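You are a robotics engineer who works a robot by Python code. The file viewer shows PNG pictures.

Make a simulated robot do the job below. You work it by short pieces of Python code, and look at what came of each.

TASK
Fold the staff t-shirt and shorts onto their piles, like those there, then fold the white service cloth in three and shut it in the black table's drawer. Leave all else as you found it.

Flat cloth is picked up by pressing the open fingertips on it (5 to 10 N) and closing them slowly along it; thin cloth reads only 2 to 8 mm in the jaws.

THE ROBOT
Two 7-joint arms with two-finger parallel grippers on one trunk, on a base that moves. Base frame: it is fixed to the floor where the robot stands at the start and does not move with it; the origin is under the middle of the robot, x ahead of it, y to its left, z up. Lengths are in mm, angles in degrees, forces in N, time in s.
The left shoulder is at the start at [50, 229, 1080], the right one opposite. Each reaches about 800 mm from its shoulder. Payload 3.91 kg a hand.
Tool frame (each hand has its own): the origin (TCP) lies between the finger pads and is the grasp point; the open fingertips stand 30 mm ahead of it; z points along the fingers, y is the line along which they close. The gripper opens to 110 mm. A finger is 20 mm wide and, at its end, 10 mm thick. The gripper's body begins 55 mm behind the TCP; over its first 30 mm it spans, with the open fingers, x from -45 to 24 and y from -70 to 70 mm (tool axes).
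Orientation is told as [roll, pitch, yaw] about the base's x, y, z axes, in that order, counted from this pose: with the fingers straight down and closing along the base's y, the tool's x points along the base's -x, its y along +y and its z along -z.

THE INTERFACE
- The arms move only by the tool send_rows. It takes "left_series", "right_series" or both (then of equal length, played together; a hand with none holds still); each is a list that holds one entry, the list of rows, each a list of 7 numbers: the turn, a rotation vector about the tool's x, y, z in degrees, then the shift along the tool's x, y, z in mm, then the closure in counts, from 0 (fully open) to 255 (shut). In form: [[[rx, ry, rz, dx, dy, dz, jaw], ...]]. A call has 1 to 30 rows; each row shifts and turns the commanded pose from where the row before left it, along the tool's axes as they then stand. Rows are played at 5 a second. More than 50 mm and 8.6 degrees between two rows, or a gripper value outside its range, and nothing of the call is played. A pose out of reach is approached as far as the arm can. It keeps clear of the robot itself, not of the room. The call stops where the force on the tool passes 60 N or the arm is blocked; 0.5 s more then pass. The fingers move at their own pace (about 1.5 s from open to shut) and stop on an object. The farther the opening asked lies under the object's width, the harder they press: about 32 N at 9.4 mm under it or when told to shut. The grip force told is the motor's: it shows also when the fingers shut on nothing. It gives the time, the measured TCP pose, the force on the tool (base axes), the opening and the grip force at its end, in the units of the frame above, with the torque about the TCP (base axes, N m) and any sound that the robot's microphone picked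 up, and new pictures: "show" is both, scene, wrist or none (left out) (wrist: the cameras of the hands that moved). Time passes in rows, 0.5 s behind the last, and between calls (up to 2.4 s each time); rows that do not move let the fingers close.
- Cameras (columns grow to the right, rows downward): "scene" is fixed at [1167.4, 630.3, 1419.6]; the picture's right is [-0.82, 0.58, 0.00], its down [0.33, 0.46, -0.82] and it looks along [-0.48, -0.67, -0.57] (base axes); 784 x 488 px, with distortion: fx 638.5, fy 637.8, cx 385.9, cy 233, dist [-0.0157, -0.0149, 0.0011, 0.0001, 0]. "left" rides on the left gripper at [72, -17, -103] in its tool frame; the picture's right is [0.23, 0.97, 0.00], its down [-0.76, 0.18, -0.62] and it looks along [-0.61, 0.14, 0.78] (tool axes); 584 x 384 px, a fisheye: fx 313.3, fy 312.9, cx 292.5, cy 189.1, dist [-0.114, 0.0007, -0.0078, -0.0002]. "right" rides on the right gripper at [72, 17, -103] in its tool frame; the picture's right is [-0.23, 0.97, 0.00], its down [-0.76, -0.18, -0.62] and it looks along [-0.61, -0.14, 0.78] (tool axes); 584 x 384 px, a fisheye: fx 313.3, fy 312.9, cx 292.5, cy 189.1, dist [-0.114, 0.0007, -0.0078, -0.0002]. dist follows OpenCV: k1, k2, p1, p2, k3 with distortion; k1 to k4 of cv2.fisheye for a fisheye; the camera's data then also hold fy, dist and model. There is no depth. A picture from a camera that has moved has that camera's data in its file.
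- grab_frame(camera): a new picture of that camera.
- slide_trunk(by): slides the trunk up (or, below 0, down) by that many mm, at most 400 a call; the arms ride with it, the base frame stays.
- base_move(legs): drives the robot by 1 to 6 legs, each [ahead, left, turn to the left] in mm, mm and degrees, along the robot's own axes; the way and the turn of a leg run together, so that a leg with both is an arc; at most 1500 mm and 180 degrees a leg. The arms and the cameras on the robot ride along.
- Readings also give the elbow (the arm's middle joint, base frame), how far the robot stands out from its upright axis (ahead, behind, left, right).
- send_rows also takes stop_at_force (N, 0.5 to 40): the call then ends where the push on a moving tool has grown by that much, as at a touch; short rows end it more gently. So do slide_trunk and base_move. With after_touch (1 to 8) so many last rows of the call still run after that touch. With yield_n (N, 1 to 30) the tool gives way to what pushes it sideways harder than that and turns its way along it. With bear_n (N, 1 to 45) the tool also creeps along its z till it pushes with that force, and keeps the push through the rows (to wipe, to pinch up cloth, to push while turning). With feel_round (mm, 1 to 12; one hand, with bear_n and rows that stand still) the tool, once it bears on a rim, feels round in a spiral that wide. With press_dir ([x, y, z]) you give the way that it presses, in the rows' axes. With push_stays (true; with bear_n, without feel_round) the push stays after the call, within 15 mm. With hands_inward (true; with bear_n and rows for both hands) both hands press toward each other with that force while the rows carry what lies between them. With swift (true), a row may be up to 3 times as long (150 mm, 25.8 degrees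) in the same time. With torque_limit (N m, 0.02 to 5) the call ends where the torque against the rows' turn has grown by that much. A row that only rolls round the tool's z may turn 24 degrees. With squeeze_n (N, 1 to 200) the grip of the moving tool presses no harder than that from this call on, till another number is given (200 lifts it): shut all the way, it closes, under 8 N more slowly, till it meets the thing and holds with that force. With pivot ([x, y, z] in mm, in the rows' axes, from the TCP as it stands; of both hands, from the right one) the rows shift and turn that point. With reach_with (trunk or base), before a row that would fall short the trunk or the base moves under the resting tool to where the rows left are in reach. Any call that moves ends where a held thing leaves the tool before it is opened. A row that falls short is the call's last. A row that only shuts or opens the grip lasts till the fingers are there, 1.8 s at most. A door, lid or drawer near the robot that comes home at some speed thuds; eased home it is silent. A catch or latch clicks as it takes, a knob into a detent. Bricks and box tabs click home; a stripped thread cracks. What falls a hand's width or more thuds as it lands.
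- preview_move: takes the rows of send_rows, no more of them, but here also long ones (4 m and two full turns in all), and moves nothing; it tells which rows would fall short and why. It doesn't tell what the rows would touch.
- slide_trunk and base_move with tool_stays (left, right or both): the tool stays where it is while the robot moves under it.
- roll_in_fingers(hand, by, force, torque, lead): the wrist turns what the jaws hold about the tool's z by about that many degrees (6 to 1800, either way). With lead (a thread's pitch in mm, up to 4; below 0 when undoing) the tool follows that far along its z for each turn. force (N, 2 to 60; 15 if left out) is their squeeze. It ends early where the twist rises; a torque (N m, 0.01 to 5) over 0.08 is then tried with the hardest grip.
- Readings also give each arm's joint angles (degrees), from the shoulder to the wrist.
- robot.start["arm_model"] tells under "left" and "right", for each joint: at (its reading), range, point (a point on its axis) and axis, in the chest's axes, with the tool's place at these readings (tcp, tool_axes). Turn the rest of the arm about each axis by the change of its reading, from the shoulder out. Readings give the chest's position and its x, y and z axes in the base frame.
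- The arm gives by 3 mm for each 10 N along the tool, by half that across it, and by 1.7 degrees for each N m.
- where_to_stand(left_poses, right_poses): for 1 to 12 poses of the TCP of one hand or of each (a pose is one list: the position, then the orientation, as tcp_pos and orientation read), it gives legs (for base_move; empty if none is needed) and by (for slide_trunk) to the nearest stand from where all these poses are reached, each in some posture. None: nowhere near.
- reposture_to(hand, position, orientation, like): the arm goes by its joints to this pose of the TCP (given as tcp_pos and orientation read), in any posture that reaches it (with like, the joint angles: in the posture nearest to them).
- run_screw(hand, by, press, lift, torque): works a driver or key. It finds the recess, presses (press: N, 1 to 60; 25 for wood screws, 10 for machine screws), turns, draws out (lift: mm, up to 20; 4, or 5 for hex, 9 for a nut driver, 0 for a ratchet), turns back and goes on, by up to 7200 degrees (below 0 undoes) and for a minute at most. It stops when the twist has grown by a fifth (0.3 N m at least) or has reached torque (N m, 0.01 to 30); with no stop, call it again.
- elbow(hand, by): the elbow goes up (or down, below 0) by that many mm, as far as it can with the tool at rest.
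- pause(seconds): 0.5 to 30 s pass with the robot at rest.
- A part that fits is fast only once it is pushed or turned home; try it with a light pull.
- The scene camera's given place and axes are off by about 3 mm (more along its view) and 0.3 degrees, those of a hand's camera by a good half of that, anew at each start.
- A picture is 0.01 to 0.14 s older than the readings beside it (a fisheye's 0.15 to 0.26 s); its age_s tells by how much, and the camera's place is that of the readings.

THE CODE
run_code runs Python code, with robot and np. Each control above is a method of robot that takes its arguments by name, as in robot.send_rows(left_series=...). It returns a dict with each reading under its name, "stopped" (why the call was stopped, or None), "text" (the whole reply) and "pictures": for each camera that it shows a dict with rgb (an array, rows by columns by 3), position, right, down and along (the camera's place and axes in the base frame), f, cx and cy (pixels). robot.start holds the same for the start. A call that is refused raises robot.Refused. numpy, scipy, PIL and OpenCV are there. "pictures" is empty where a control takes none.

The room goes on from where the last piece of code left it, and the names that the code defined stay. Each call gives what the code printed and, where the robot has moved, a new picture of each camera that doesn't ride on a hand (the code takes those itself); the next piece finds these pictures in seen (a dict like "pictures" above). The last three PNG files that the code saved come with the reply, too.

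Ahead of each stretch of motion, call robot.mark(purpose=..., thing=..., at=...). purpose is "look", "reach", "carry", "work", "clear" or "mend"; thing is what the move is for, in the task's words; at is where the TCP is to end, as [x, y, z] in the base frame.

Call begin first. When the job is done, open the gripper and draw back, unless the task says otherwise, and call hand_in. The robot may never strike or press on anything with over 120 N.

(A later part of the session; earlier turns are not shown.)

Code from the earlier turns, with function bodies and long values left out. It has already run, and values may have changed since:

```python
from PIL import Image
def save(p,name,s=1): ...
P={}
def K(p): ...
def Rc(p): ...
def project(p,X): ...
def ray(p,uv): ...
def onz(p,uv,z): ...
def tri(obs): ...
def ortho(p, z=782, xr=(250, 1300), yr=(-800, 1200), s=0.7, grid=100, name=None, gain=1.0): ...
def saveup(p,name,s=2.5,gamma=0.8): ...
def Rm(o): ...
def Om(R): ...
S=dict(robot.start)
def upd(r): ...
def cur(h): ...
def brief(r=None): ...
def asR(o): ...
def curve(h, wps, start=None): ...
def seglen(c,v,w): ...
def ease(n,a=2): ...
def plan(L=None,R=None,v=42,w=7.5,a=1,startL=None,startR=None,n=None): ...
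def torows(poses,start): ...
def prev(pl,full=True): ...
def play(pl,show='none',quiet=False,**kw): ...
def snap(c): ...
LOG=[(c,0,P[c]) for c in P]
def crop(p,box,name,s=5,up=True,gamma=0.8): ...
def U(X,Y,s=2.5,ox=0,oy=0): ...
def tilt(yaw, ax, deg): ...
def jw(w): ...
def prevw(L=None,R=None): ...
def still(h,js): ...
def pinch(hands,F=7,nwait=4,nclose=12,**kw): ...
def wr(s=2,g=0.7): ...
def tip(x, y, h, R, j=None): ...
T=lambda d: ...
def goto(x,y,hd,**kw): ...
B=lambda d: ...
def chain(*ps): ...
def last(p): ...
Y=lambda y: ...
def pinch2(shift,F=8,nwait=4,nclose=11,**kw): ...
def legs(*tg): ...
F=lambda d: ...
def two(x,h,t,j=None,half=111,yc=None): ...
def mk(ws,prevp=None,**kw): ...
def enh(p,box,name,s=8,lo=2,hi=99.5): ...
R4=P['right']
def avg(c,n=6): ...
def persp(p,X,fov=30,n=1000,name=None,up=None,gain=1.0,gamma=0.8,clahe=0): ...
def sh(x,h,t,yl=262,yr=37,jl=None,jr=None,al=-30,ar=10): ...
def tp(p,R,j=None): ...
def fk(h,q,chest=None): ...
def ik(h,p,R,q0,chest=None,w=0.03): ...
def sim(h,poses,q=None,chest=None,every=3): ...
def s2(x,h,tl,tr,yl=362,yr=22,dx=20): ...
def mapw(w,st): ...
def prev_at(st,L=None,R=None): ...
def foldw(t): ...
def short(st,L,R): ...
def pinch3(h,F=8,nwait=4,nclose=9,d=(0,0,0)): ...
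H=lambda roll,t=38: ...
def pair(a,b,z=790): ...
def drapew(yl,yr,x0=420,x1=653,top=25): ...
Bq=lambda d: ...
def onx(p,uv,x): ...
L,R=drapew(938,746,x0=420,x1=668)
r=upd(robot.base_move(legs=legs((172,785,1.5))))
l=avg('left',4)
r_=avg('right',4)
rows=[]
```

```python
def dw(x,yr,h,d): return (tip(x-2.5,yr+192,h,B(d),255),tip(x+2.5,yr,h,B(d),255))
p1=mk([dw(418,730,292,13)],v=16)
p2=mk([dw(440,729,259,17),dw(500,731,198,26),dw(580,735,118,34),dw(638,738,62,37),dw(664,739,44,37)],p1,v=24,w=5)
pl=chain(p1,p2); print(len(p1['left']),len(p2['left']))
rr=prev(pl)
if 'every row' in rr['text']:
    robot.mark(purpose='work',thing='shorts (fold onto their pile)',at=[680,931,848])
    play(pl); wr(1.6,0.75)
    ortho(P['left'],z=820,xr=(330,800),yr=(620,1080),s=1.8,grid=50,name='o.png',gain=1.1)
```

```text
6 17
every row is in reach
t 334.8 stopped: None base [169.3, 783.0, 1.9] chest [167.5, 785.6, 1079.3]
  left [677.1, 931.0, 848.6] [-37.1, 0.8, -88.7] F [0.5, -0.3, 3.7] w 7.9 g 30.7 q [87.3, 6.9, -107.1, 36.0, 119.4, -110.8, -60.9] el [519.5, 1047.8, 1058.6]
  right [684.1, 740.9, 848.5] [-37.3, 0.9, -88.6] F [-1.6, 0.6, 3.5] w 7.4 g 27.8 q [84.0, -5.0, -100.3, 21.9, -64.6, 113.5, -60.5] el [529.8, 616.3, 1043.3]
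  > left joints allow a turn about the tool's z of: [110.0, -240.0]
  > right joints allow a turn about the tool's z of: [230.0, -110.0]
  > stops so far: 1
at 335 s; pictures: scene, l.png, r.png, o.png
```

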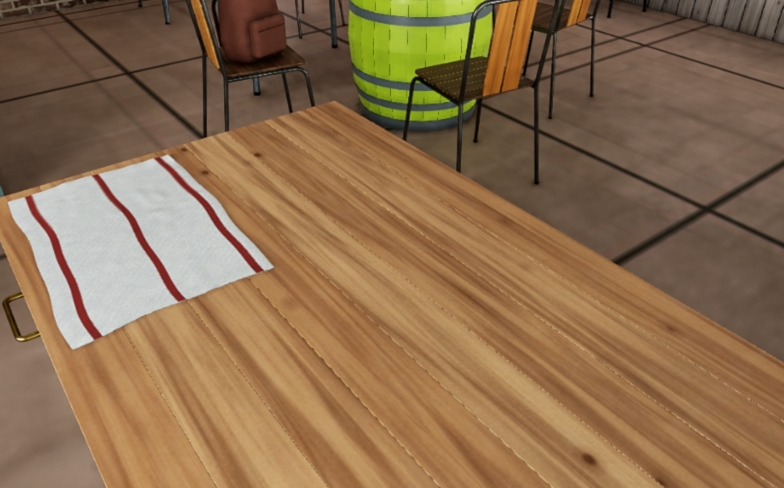

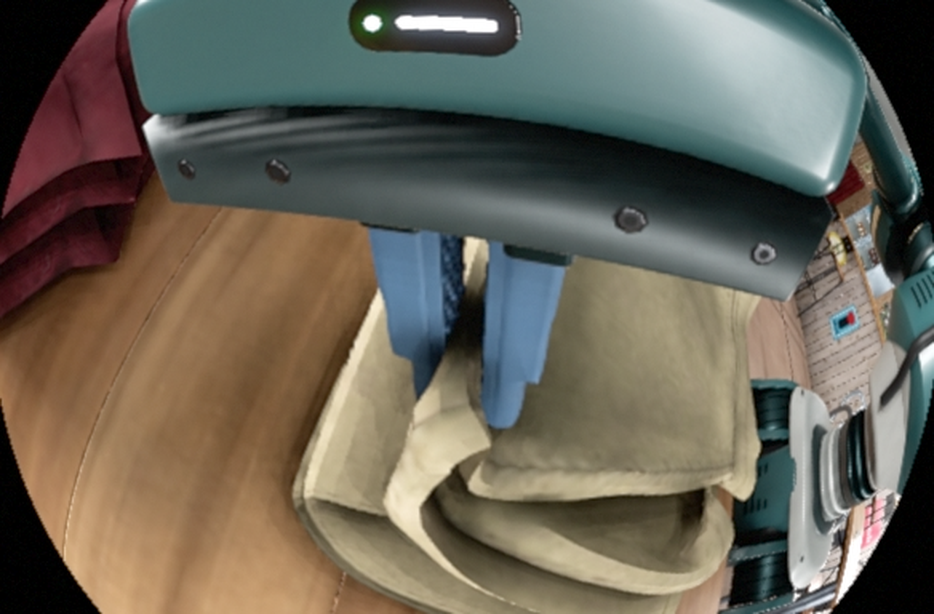

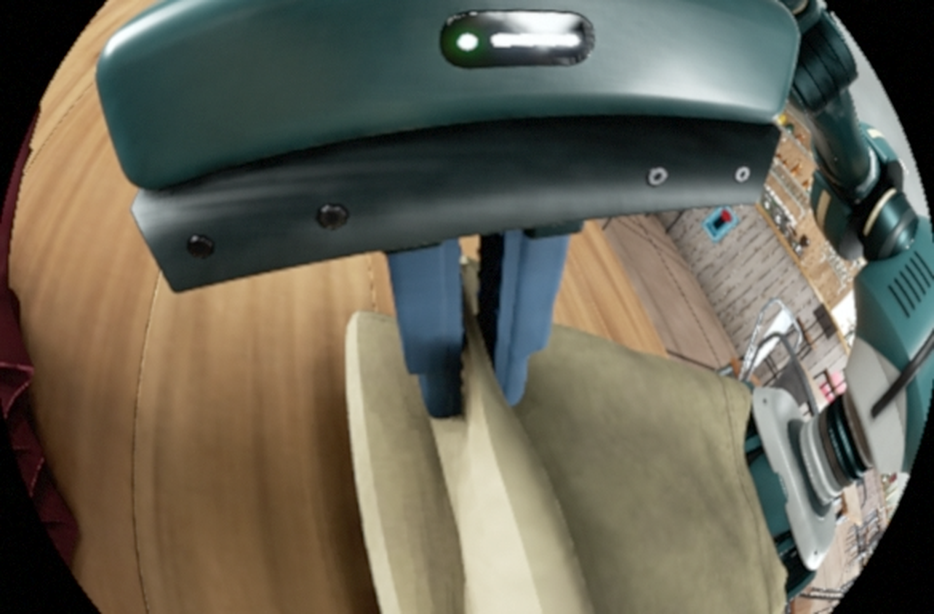

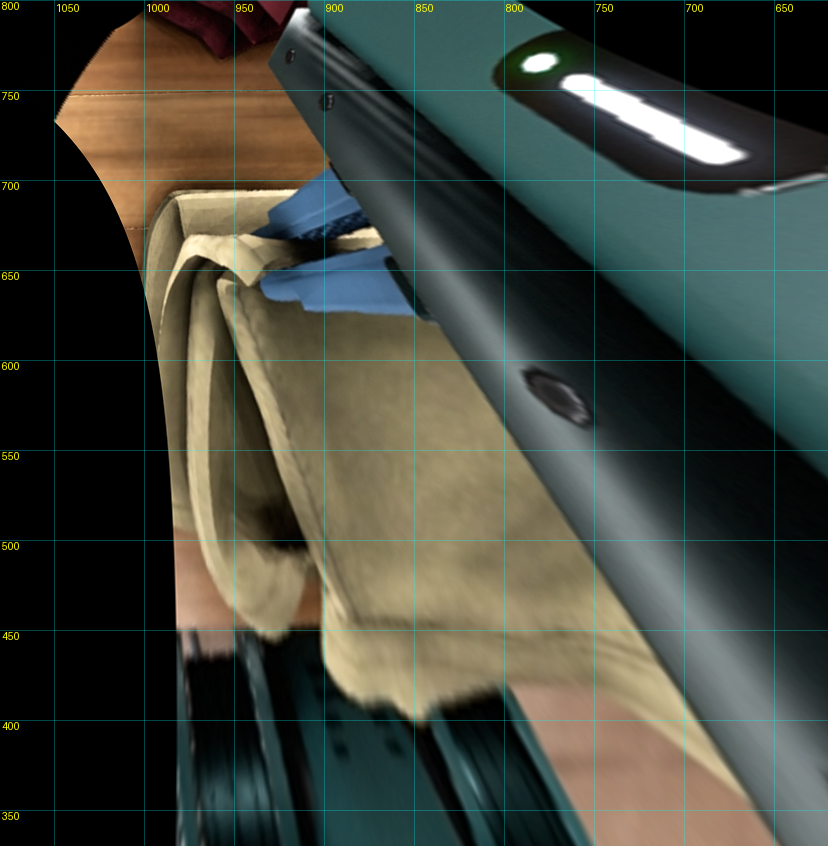

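```python
j=jw(27)
def dw2(x,yl,yr,h,d,j): return (tip(x-2.5,yl,h,B(d),j),tip(x+2.5,yr,h,B(d),j))
p1=mk([dw2(666,931,739,50,37,j)],n=4)
p2=mk([dw2(668,960,710,51,37,j),dw2(672,992,680,58,36,j),
       (tip(650,1012,130,tilt(-75,180,22),jw(45)),tip(655,660,130,tilt(-70,180,22),jw(45))),
       (tip(560,1000,260,Y(-50),jw(70)),tip(540,650,260,Y(-10),jw(70)))],p1,v=38)
pl=chain(p1,p2); print(len(p1['left']),len(p2['left']))
rr=prev(pl)
if 'every row' in rr['text']:
    robot.mark(purpose='clear',thing='shorts',at=[560,1000,1070])
    play(pl); wr(1.6,0.75)
    ortho(P['left'],z=822,xr=(330,800),yr=(620,1080),s=1.8,grid=50,name='o.png',gain=1.1)
```

```text
4 15
every row is in reach
t 339.3 stopped: None base [169.4, 783.0, 1.9] chest [168.0, 785.6, 1080.8]
  left [559.0, 999.7, 1069.1] [0.1, 0.1, -49.8] F [-0.1, -0.3, 0.9] w 70.0 g 0.1 q [126.5, 47.8, -101.8, 107.7, 117.6, -97.8, 7.4] el [384.8, 1238.8, 1208.7]
  right [538.5, 648.2, 1068.4] [0.4, -0.4, -10.0] F [-0.7, 0.1, 0.5] w 68.9 g 0.0 q [112.6, 42.7, -81.7, 113.3, -65.0, 103.9, -93.0] el [456.2, 371.6, 1174.6]
  > left joints allow a turn about the tool's z of: [180.0, -180.0]
  > right joints allow a turn about the tool's z of: [290.0, -80.0]
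  > stops so far: 1
at 339 s; pictures: scene, l.png, r.png, o.png
```

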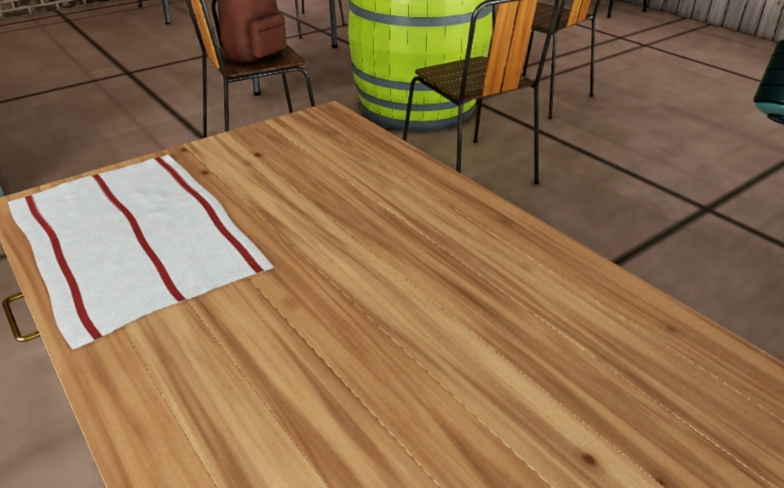

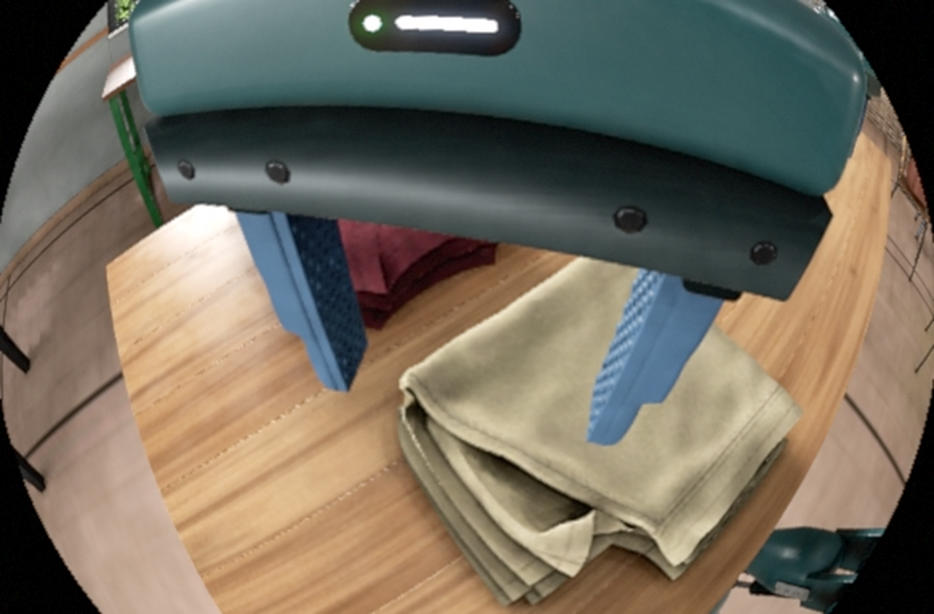

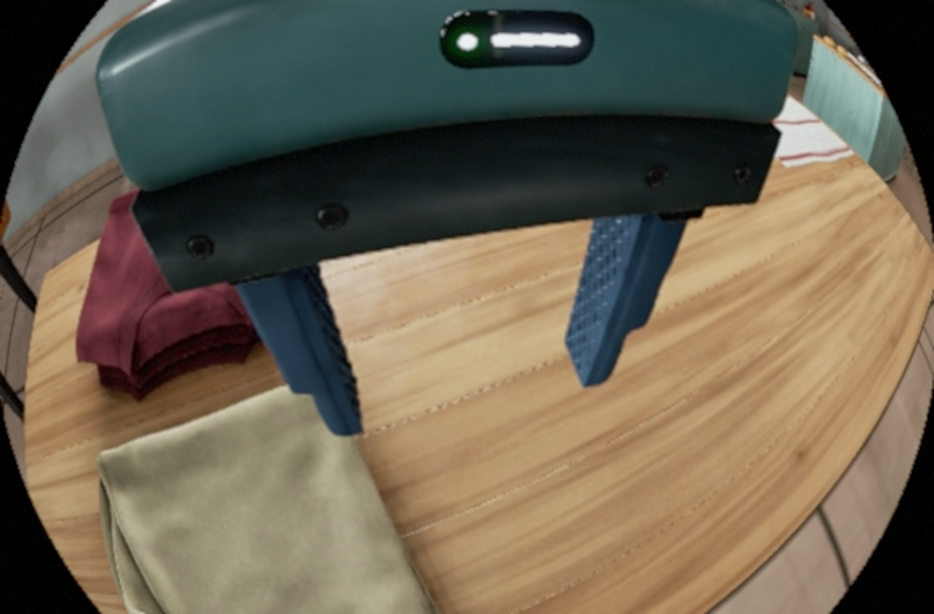

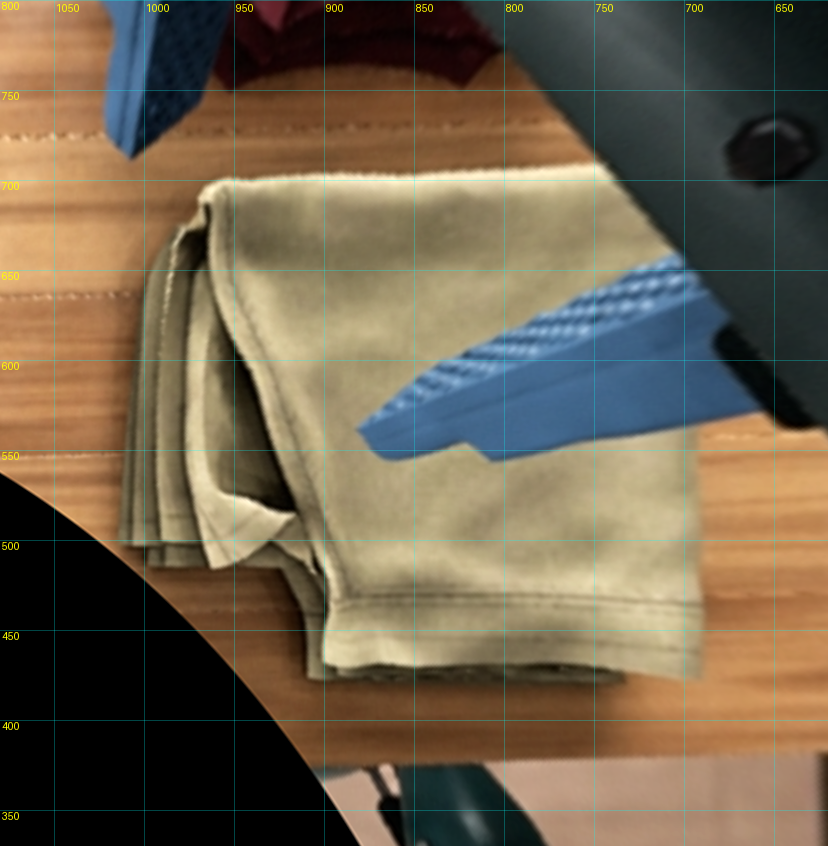

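```python
l=avg('left',10); r_=avg('right',10)
a=(255*(l['rgb'][::-1,::-1]/255.)**0.75).astype(np.uint8)
Image.fromarray(a[200:384,230:520]).resize((1450,920),Image.BICUBIC).save('l.png')
rows=[]
for z in (820,830,840):
    rows.append(np.concatenate([np.array(ortho(q,z=z,xr=(400,740),yr=(660,1030),s=1.3,grid=50,gain=1.1)) for q in (l,r_)],0))
Image.fromarray(np.concatenate(rows,1)).save('o.png')
print(l['position'],r_['position'])
```

```text
[ 498.7 1045.1 1172. ] [ 467.5  677.4 1171.1]
at 339 s; pictures: l.png, o.png
```

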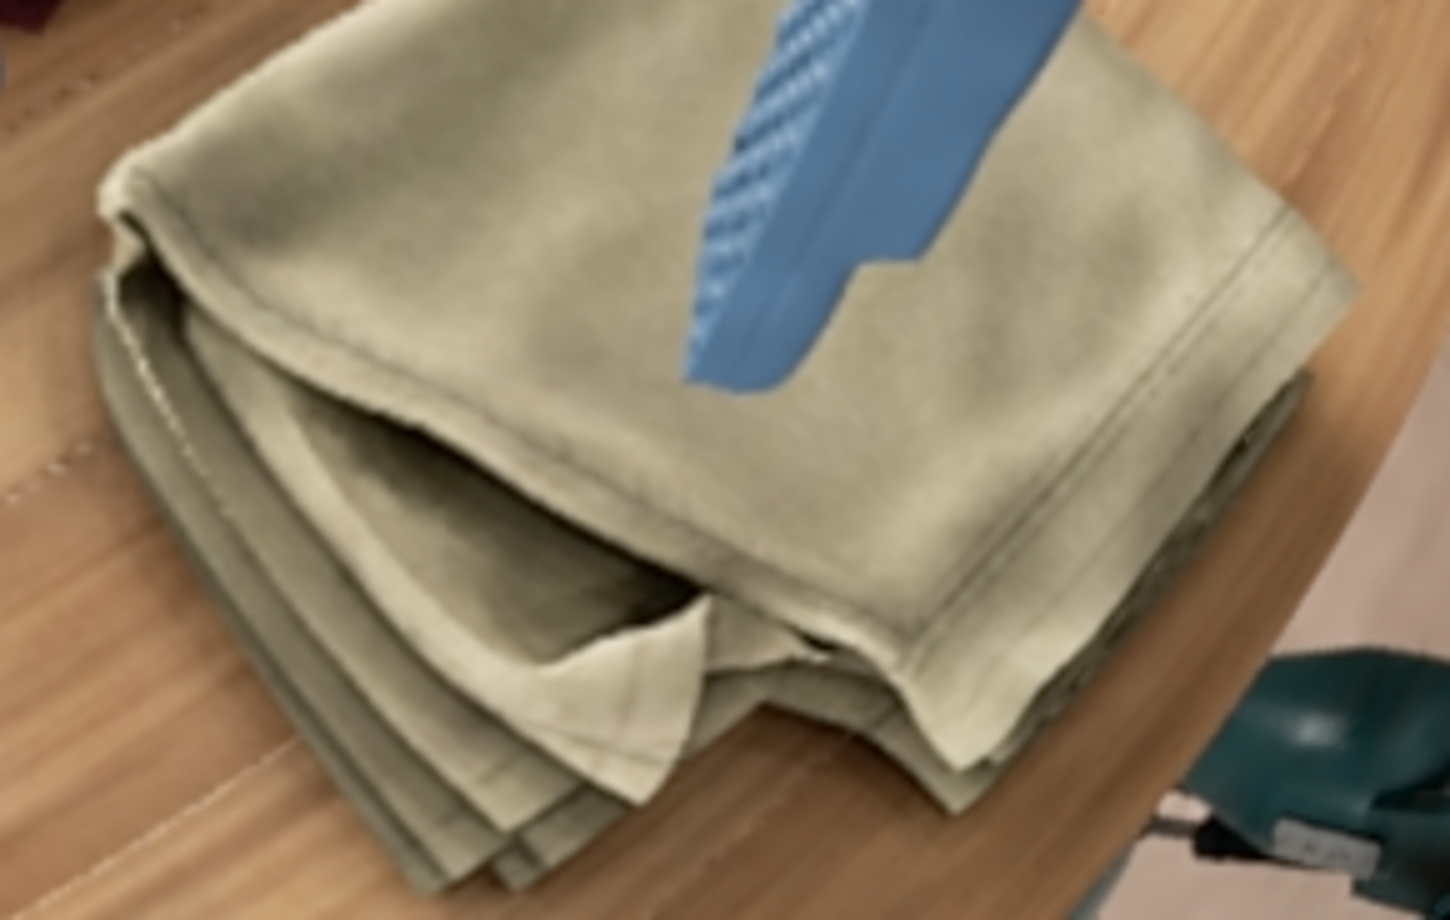

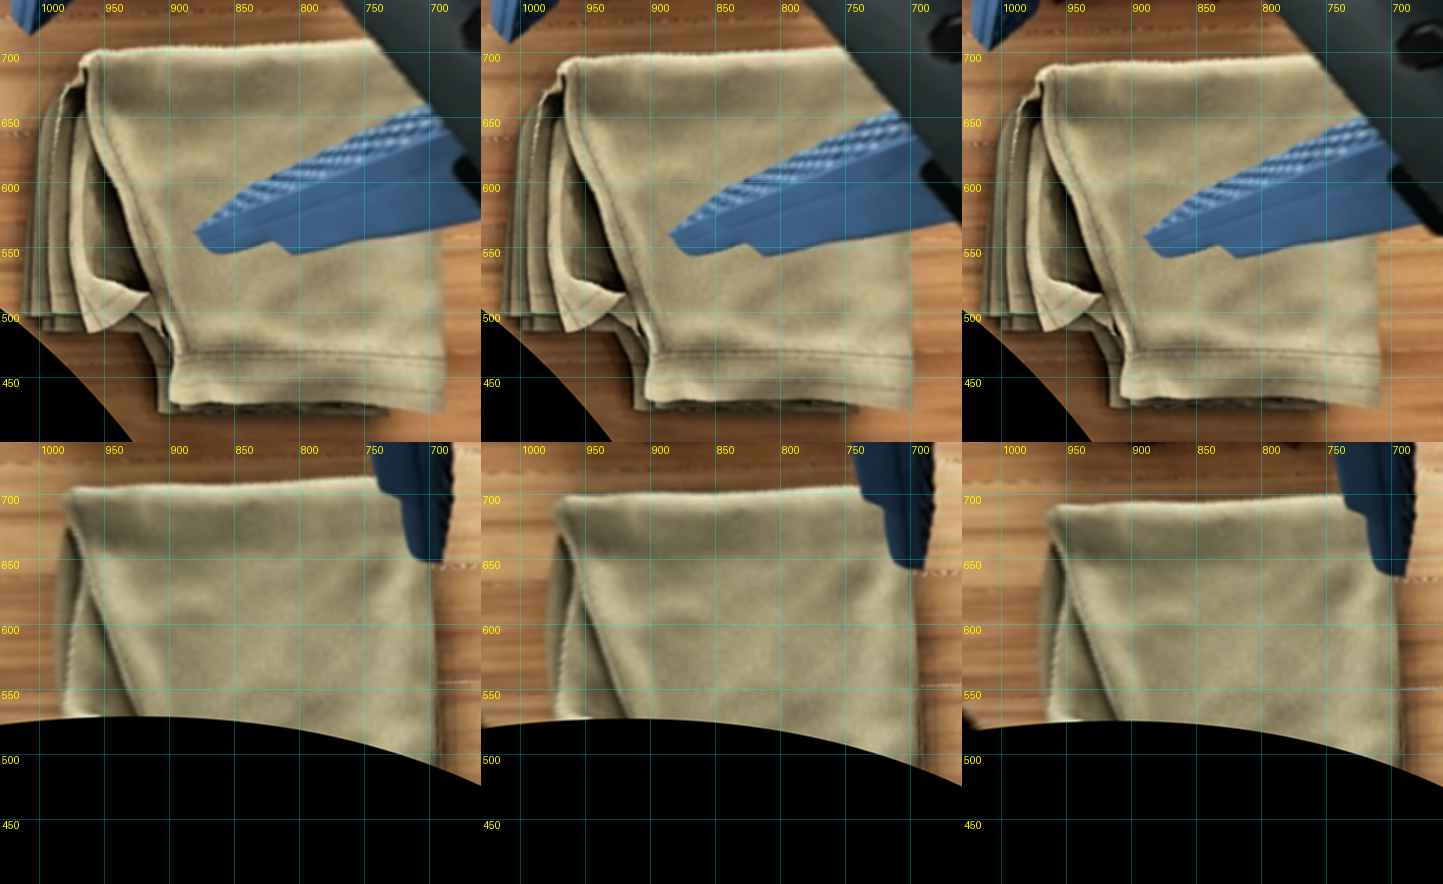

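```python
print(R4['position'],R4['along'])
saveup(R4,'r.png',2.5,0.6)
p=avg('scene',10)
Image.fromarray(p['rgb'][270:370,0:100]).resize((900,900),Image.BICUBIC).save('s.png')
for i in (55,56,57,58): print(i,LOG[i][1],LOG[i][2]['position'],LOG[i][2]['along'])
a=np.concatenate([np.concatenate([LOG[55][2]['rgb'][::-1,::-1],LOG[56][2]['rgb'][::-1,::-1]],1),np.concatenate([LOG[57][2]['rgb'][::-1,::-1],LOG[58][2]['rgb'][::-1,::-1]],1)],0)
Image.fromarray((255*(a/255.)**0.7).astype(np.uint8)).resize((1520,1000),Image.LANCZOS).save('w.png')
```

```text
[1551.8 -297.2 1192.3] [-0.6 -0.3 -0.8]
55 133.9 [1844.5 -343.7 1191.2] [-0.6 -0.1 -0.8]
56 133.9 [1551.8 -297.2 1192.3] [-0.6 -0.3 -0.8]
57 153.0 [ 624.9  -46.9 1190.9] [ 0.1 -0.6 -0.8]
58 153.0 [ 575.1 -340.4 1193. ] [ 0.3 -0.6 -0.8]
at 339 s; pictures: r.png, s.png, w.png
```

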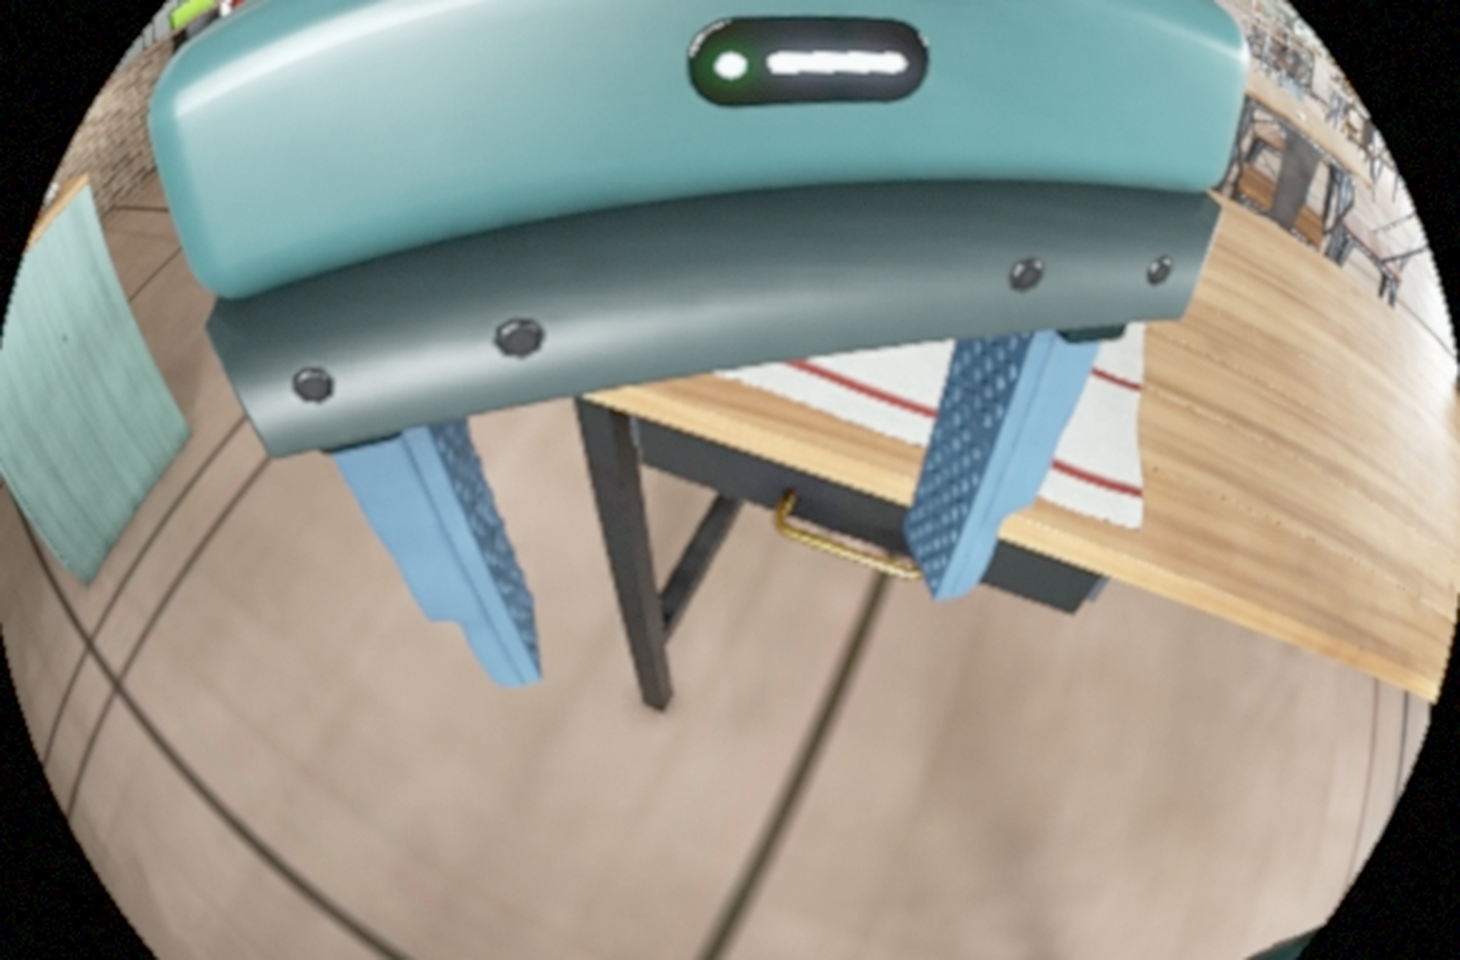

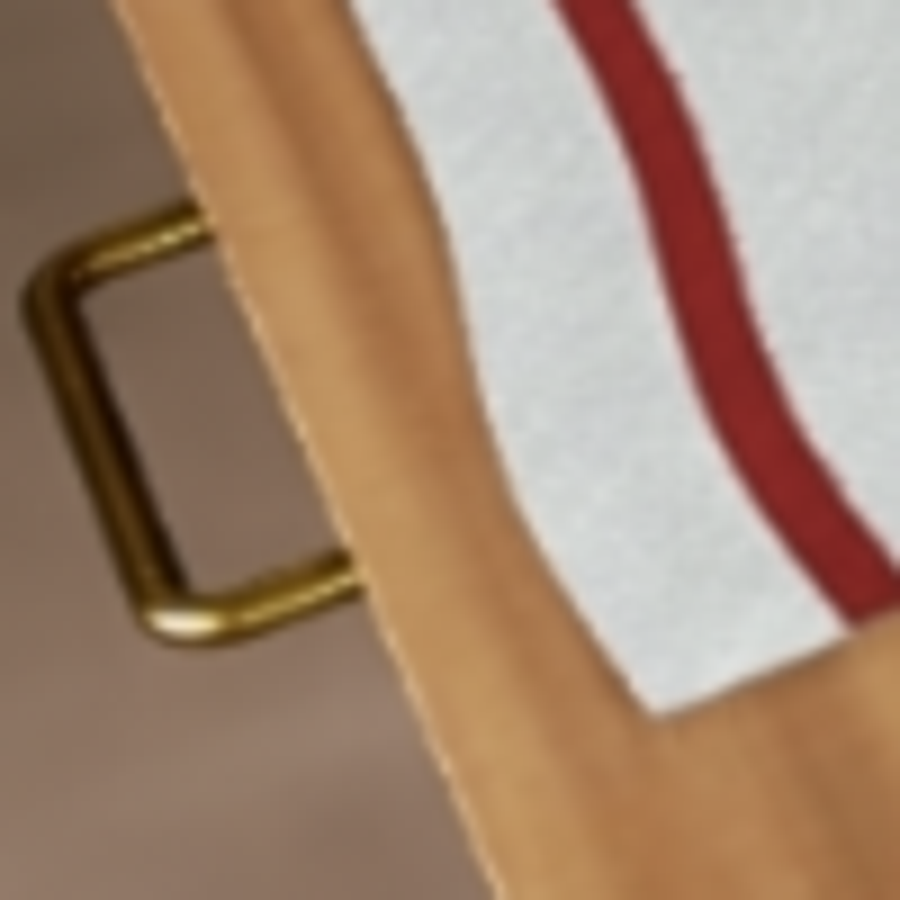

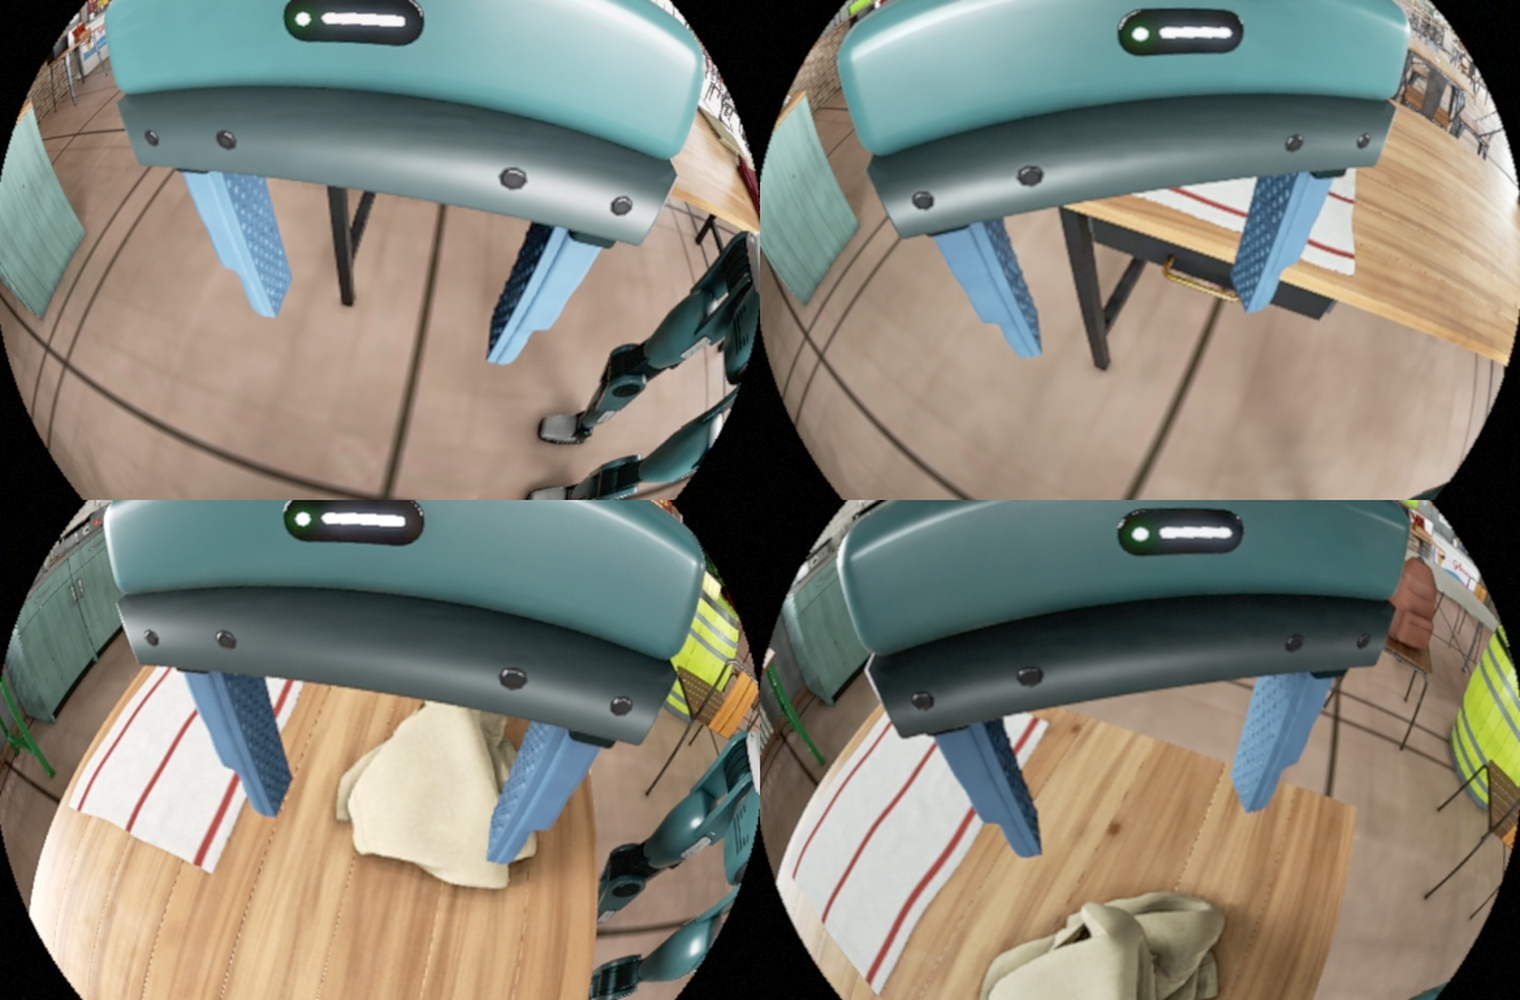

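```python
sc=P['scene']
su=lambda X,Yy:(X/9-.5,270+Yy/9-.5)
h1,e=tri([(sc,su(42,285)),(R4,U(780,528))]); print('handle corner -y',h1.round(),e)
h2=onz(sc,su(170,635),h1[2]); print('handle corner +y',h2.round())
print('post root',onz(R4,U(791,495),h1[2]).round())
xf=onz(R4,U(791,495),h1[2])[0]
n=np.array([np.cos(np.radians(1.5)),np.sin(np.radians(1.5)),0]); p0=onz(R4,U(791,495),h1[2])
def onpl(p,uv,p0=p0,n=n):
    d=ray(p,uv); return p['position']+d*((p0-p['position'])@n)/(d@n)
for nm,uv in [('front bl',(643,462)),('front br',(1073,611)),('front tr',(1100,572)),('front tl',(640,420))]:
    print(nm,onpl(R4,U(*uv)).round())
ortho(sc,z=782,xr=(780,1280),yr=(-720,-60),s=2,grid=50,name='o.png',gain=1.1)
```

```text
handle corner -y [1224. -409.  713.] [3.8, 3.8]
handle corner +y [1220. -297.  713.]
post root [1196. -411.  713.]
front bl [1199. -543.  689.]
front br [1189. -163.  692.]
front tr [1189. -163.  750.]
front tl [1199. -541.  742.]
at 339 s; pictures: o.png
```

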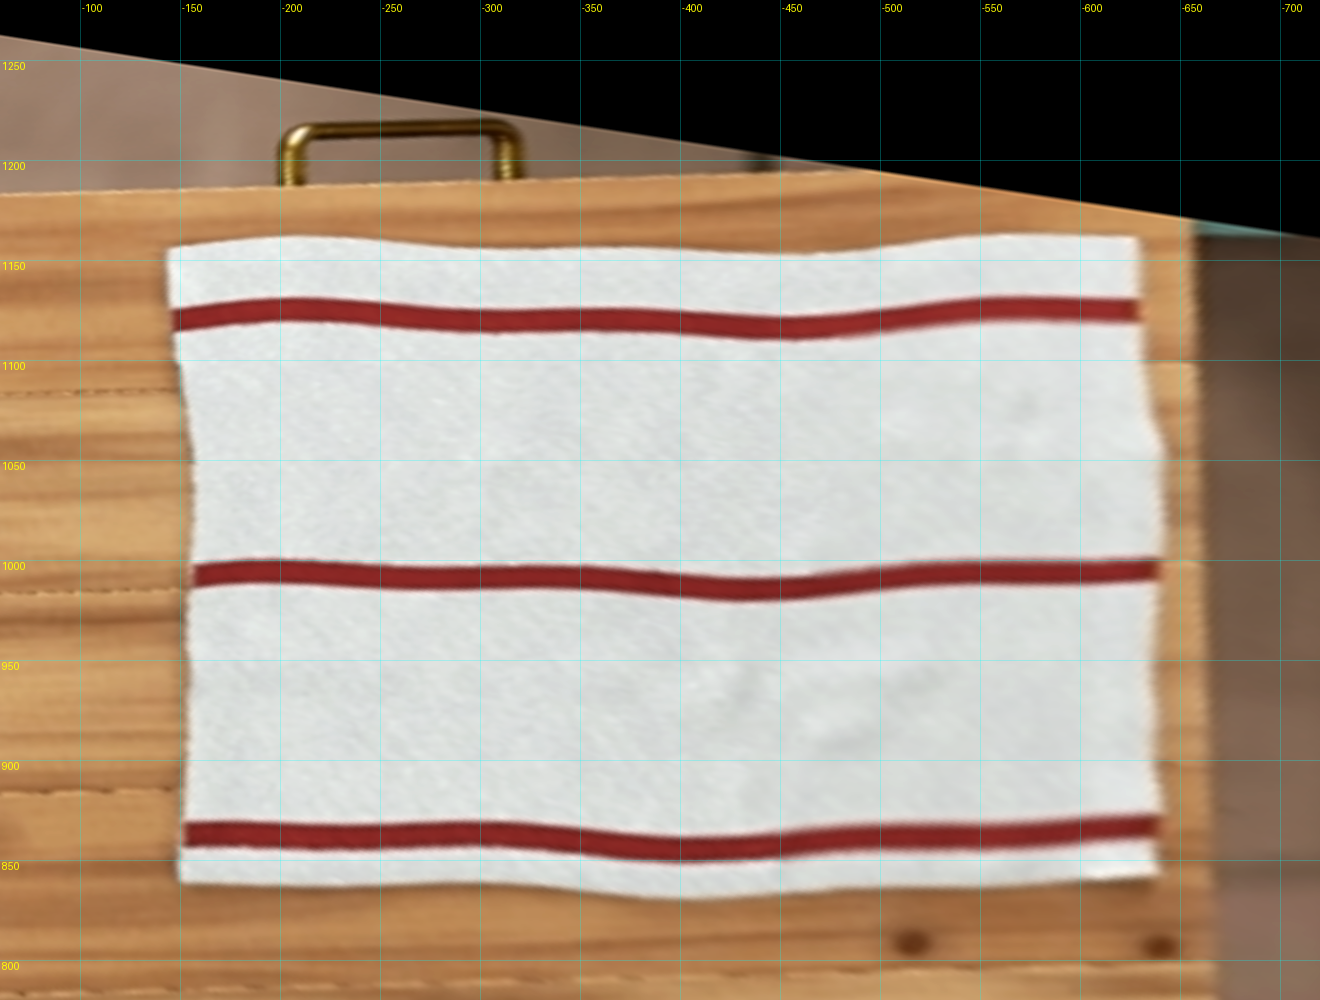

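```python
print(robot.start['stands out'], S['stands out'], S['trunk travel left (down, up)'])
p=LOG[55][2]
saveup(p,'l.png',2.5,0.7)
# stretcher from R4: intersect with the plane of the end legs
pe=np.array([1169,-612,0.]); ne=np.array([-np.sin(np.radians(1.0)),np.cos(np.radians(1.0)),0])
for uv in [(668,620),(730,500),(662,640)]:
    print(onpl(R4,U(*uv),pe,ne).round())
print(onz(R4,U(657,708),0).round())
ims=[]
for i in (43,45,47,49):
    ims.append(LOG[i][2]['rgb'][::-1,::-1])
a=np.concatenate([np.concatenate(ims[:2],1),np.concatenate(ims[2:],1)],0)
Image.fromarray((255*(a/255.)**0.7).astype(np.uint8)).resize((1520,1000),Image.LANCZOS).save('w.png')
```

```text
[440.0, 295.0, 459.0, 461.0] [457.0, 295.0, 511.0, 487.0] [-301.0, 202.0]
[1088. -613.  171.]
[ 865. -617.  200.]
[1112. -613.  147.]
[1168. -605.    0.]
at 339 s; pictures: l.png, w.png
```

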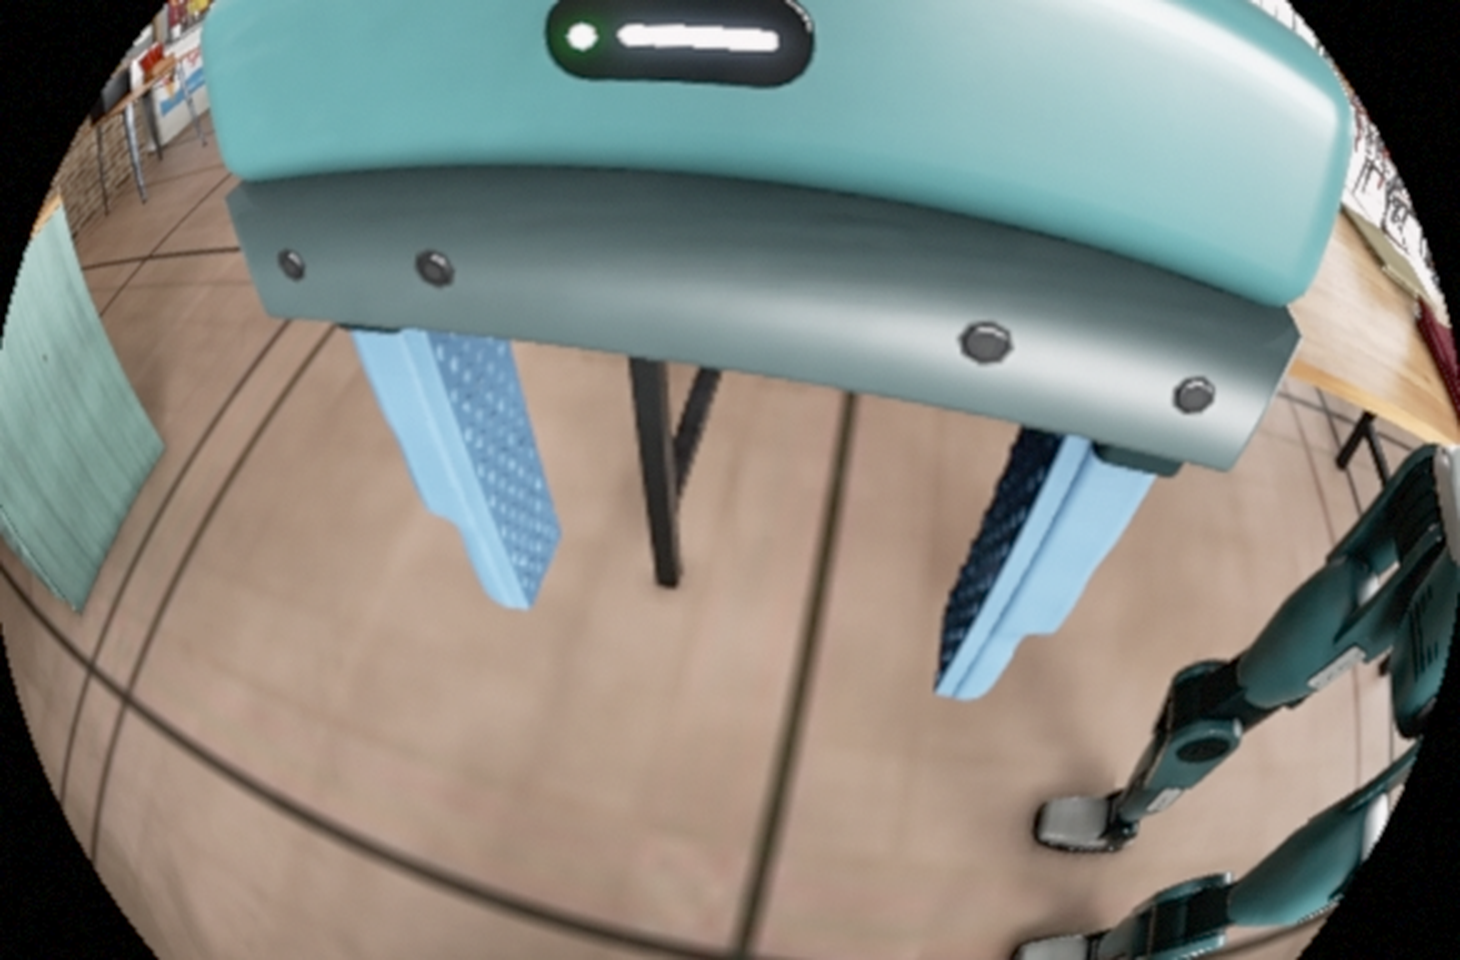

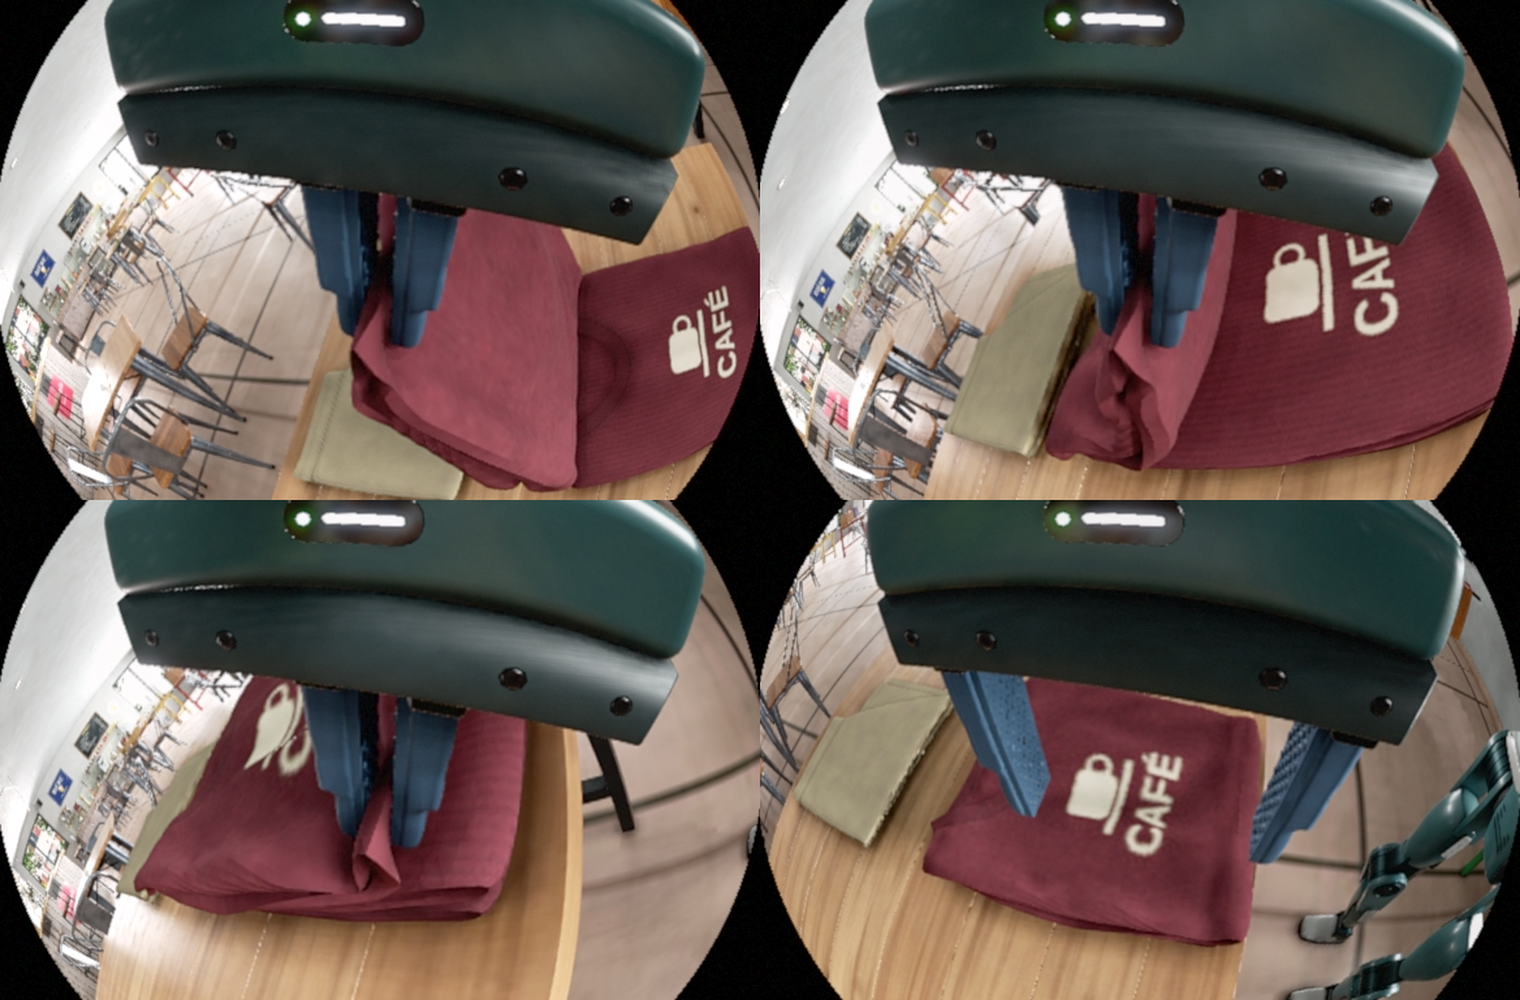

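```python
p=LOG[55][2]
toeR=onz(p,U(1036,828),15); toeL=onz(p,U(1015,955),15); ank=onz(p,U(1130,835),40); print(toeR.round(),toeL.round(),ank.round())
d=toeL-toeR; d/=np.linalg.norm(d)
for nm,uv in [('knee front',(1170,690)),('knee top',(1195,660)),('knee axis',(1203,745)),('thigh',(1335,560)),('hip',(1430,447))]:
    print(nm,onpl(p,U(*uv),toeR,d).round())
# heel in a picture with known base
q=[x for x in LOG if x[0]=='left' and abs(x[1]-319.2)<0.5][0][2]
print('heel',onz(q,U(562,500,1.6),20).round(), 'base 136.7,243.2')
Yn=lambda y: Y(y)
for bx,by in ((1000,-900),(1020,-890),(1040,-900),(1000,-930)):
    st=(bx,by,91.5,1080)
    Rl=Y(1.5)
    a=short(st,[tip(862,-312,8,Rl,0),tip(862,-480,190,Rl,0),tip(862,-473,8,Rl,0)],[tip(1135,-312,8,Rl,0),tip(1135,-480,190,Rl,0),tip(1135,-473,8,Rl,0)])
    b=short(st,[tip(862,-340,15,tilt(1.5,-88.5,25),0)],[tip(1135,-340,15,tilt(1.5,-88.5,25),0)])
    Rh=tilt(91.5,181.5,20)
    c=short(st,[tip(862,-500,150,Rl,0)],[(np.array([1226,-375,725.]),Rh,0),(np.array([1476,-368,725.]),Rh,0)])
    print(st,'\n ',a,'\n ',b,'\n ',c)
```

```text
[1504.   98.   15.] [1737.  102.   15.] [1516.  279.   40.]
knee front [1505.   39.  562.]
knee top [1505.   32.  628.]
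knee axis [1503.  181.  422.]
thigh [1504.   93.  811.]
hip [1504.  121.  965.]
heel [-7. 95. 20.] base 136.7,243.2
Traceback (most recent call last):
  File "code103", line 16, in <module>
    c=short(st,[tip(862,-500,150,Rl,0)],[(np.array([1226,-375,725.]),Rh,0),(np.array([1476,-368,725.]),Rh,0)])
  File "code71", line 4, in short
    with contextlib.redirect_stdout(io.StringIO()): t=prev_at(st,L,R)['text']
                                                      ~~~~~~~^^^^^^^^
  File "code70", line 9, in prev_at
    return prevw(L=[mapw(w,st) for w in L] if L else None,R=[mapw(w,st) for w in R] if R else None)
  File "code10", line 13, in prevw
    r=robot.preview_move(**kw); print(r['text']); return r
Refused: give rows for one hand, or as many for the one as for the other
at 339 s; pictures: scene
```

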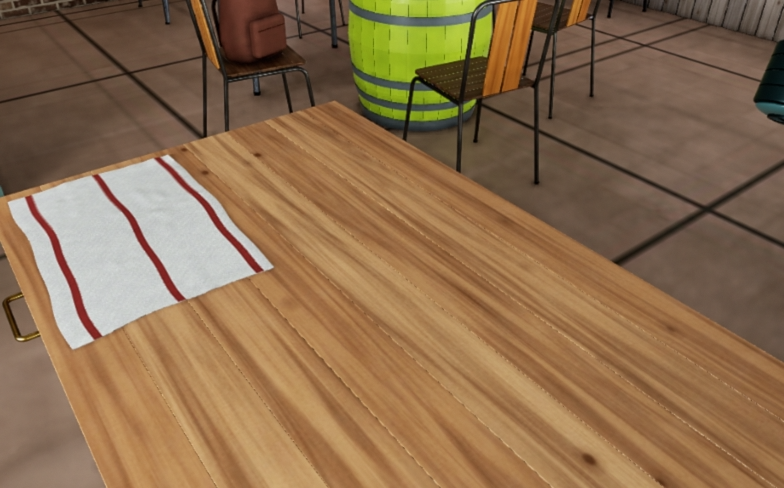

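```python
for bx,by in ((1000,-900),(1020,-890),(1040,-880),(1000,-870)):
    st=(bx,by,91.5,1080)
    Rl=Y(1.5)
    a=short(st,[tip(862,-312,8,Rl,0),tip(862,-480,190,Rl,0),tip(862,-473,8,Rl,0)],[tip(1135,-312,8,Rl,0),tip(1135,-480,190,Rl,0),tip(1135,-473,8,Rl,0)])
    bs=[short(st,[tip(862,-400,80,tilt(1.5,-88.5,d),0),tip(862,-340,15,tilt(1.5,-88.5,d),0)],[tip(1135,-400,80,tilt(1.5,-88.5,d),0),tip(1135,-340,15,tilt(1.5,-88.5,d),0)]) for d in (10,20,30)]
    cs=[]
    for yaw in (91.5,-88.5):
        Rh=tilt(yaw,181.5,20)
        cs.append(short(st,None,[(np.array([1200,-420,900.]),Y(1.5),0),(np.array([1226,-375,725.]),Rh,0),(np.array([1476,-368,725.]),Rh,0)]))
    print(st,'\n ',a,'\n ',bs,'\n ',cs)
```

```text
(1000, -900, 91.5, 1080) 
  OK 
  ['OK', 'OK', 'left : row 2 (row 2: the arm is stretched; short by 40.0 mm and 0.0 degrees | right : row 2 (row 2: the arm is stretched; short by 22.0 mm and 0.0 degrees'] 
  ['right : row 3 (row 3: joint 7 at its end (1 is at the shoulder); short by 142.0 mm and 0.0 degrees', 'OK']
(1020, -890, 91.5, 1080) 
  OK 
  ['OK', 'OK', 'left : row 2 (row 2: the arm is stretched; short by 23.0 mm and 0.0 degrees | right : row 2 (row 2: the arm is stretched; short by 14.0 mm and 0.0 degrees'] 
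  ['right : row 3 (row 3: joint 7 at its end (1 is at the shoulder); short by 113.0 mm and 0.0 degrees', 'OK']
(1040, -880, 91.5, 1080) 
  OK 
  ['OK', 'OK', 'left : row 2 (row 2: the arm is stretched; short by 8.0 mm and 0.0 degrees | right : row 2 (row 2: the arm is stretched; short by 6.0 mm and 0.0 degrees'] 
  ['right : row 3 (row 3: joint 7 at its end (1 is at the shoulder); short by 88.0 mm and 0.0 degrees', 'OK']
(1000, -870, 91.5, 1080) 
  OK 
  ['OK', 'OK', 'OK'] 
  ['right : row 3 (row 3: joint 7 at its end (1 is at the shoulder); short by 120.0 mm and 0.0 degrees', 'OK']
at 339 s; pictures: scene
```

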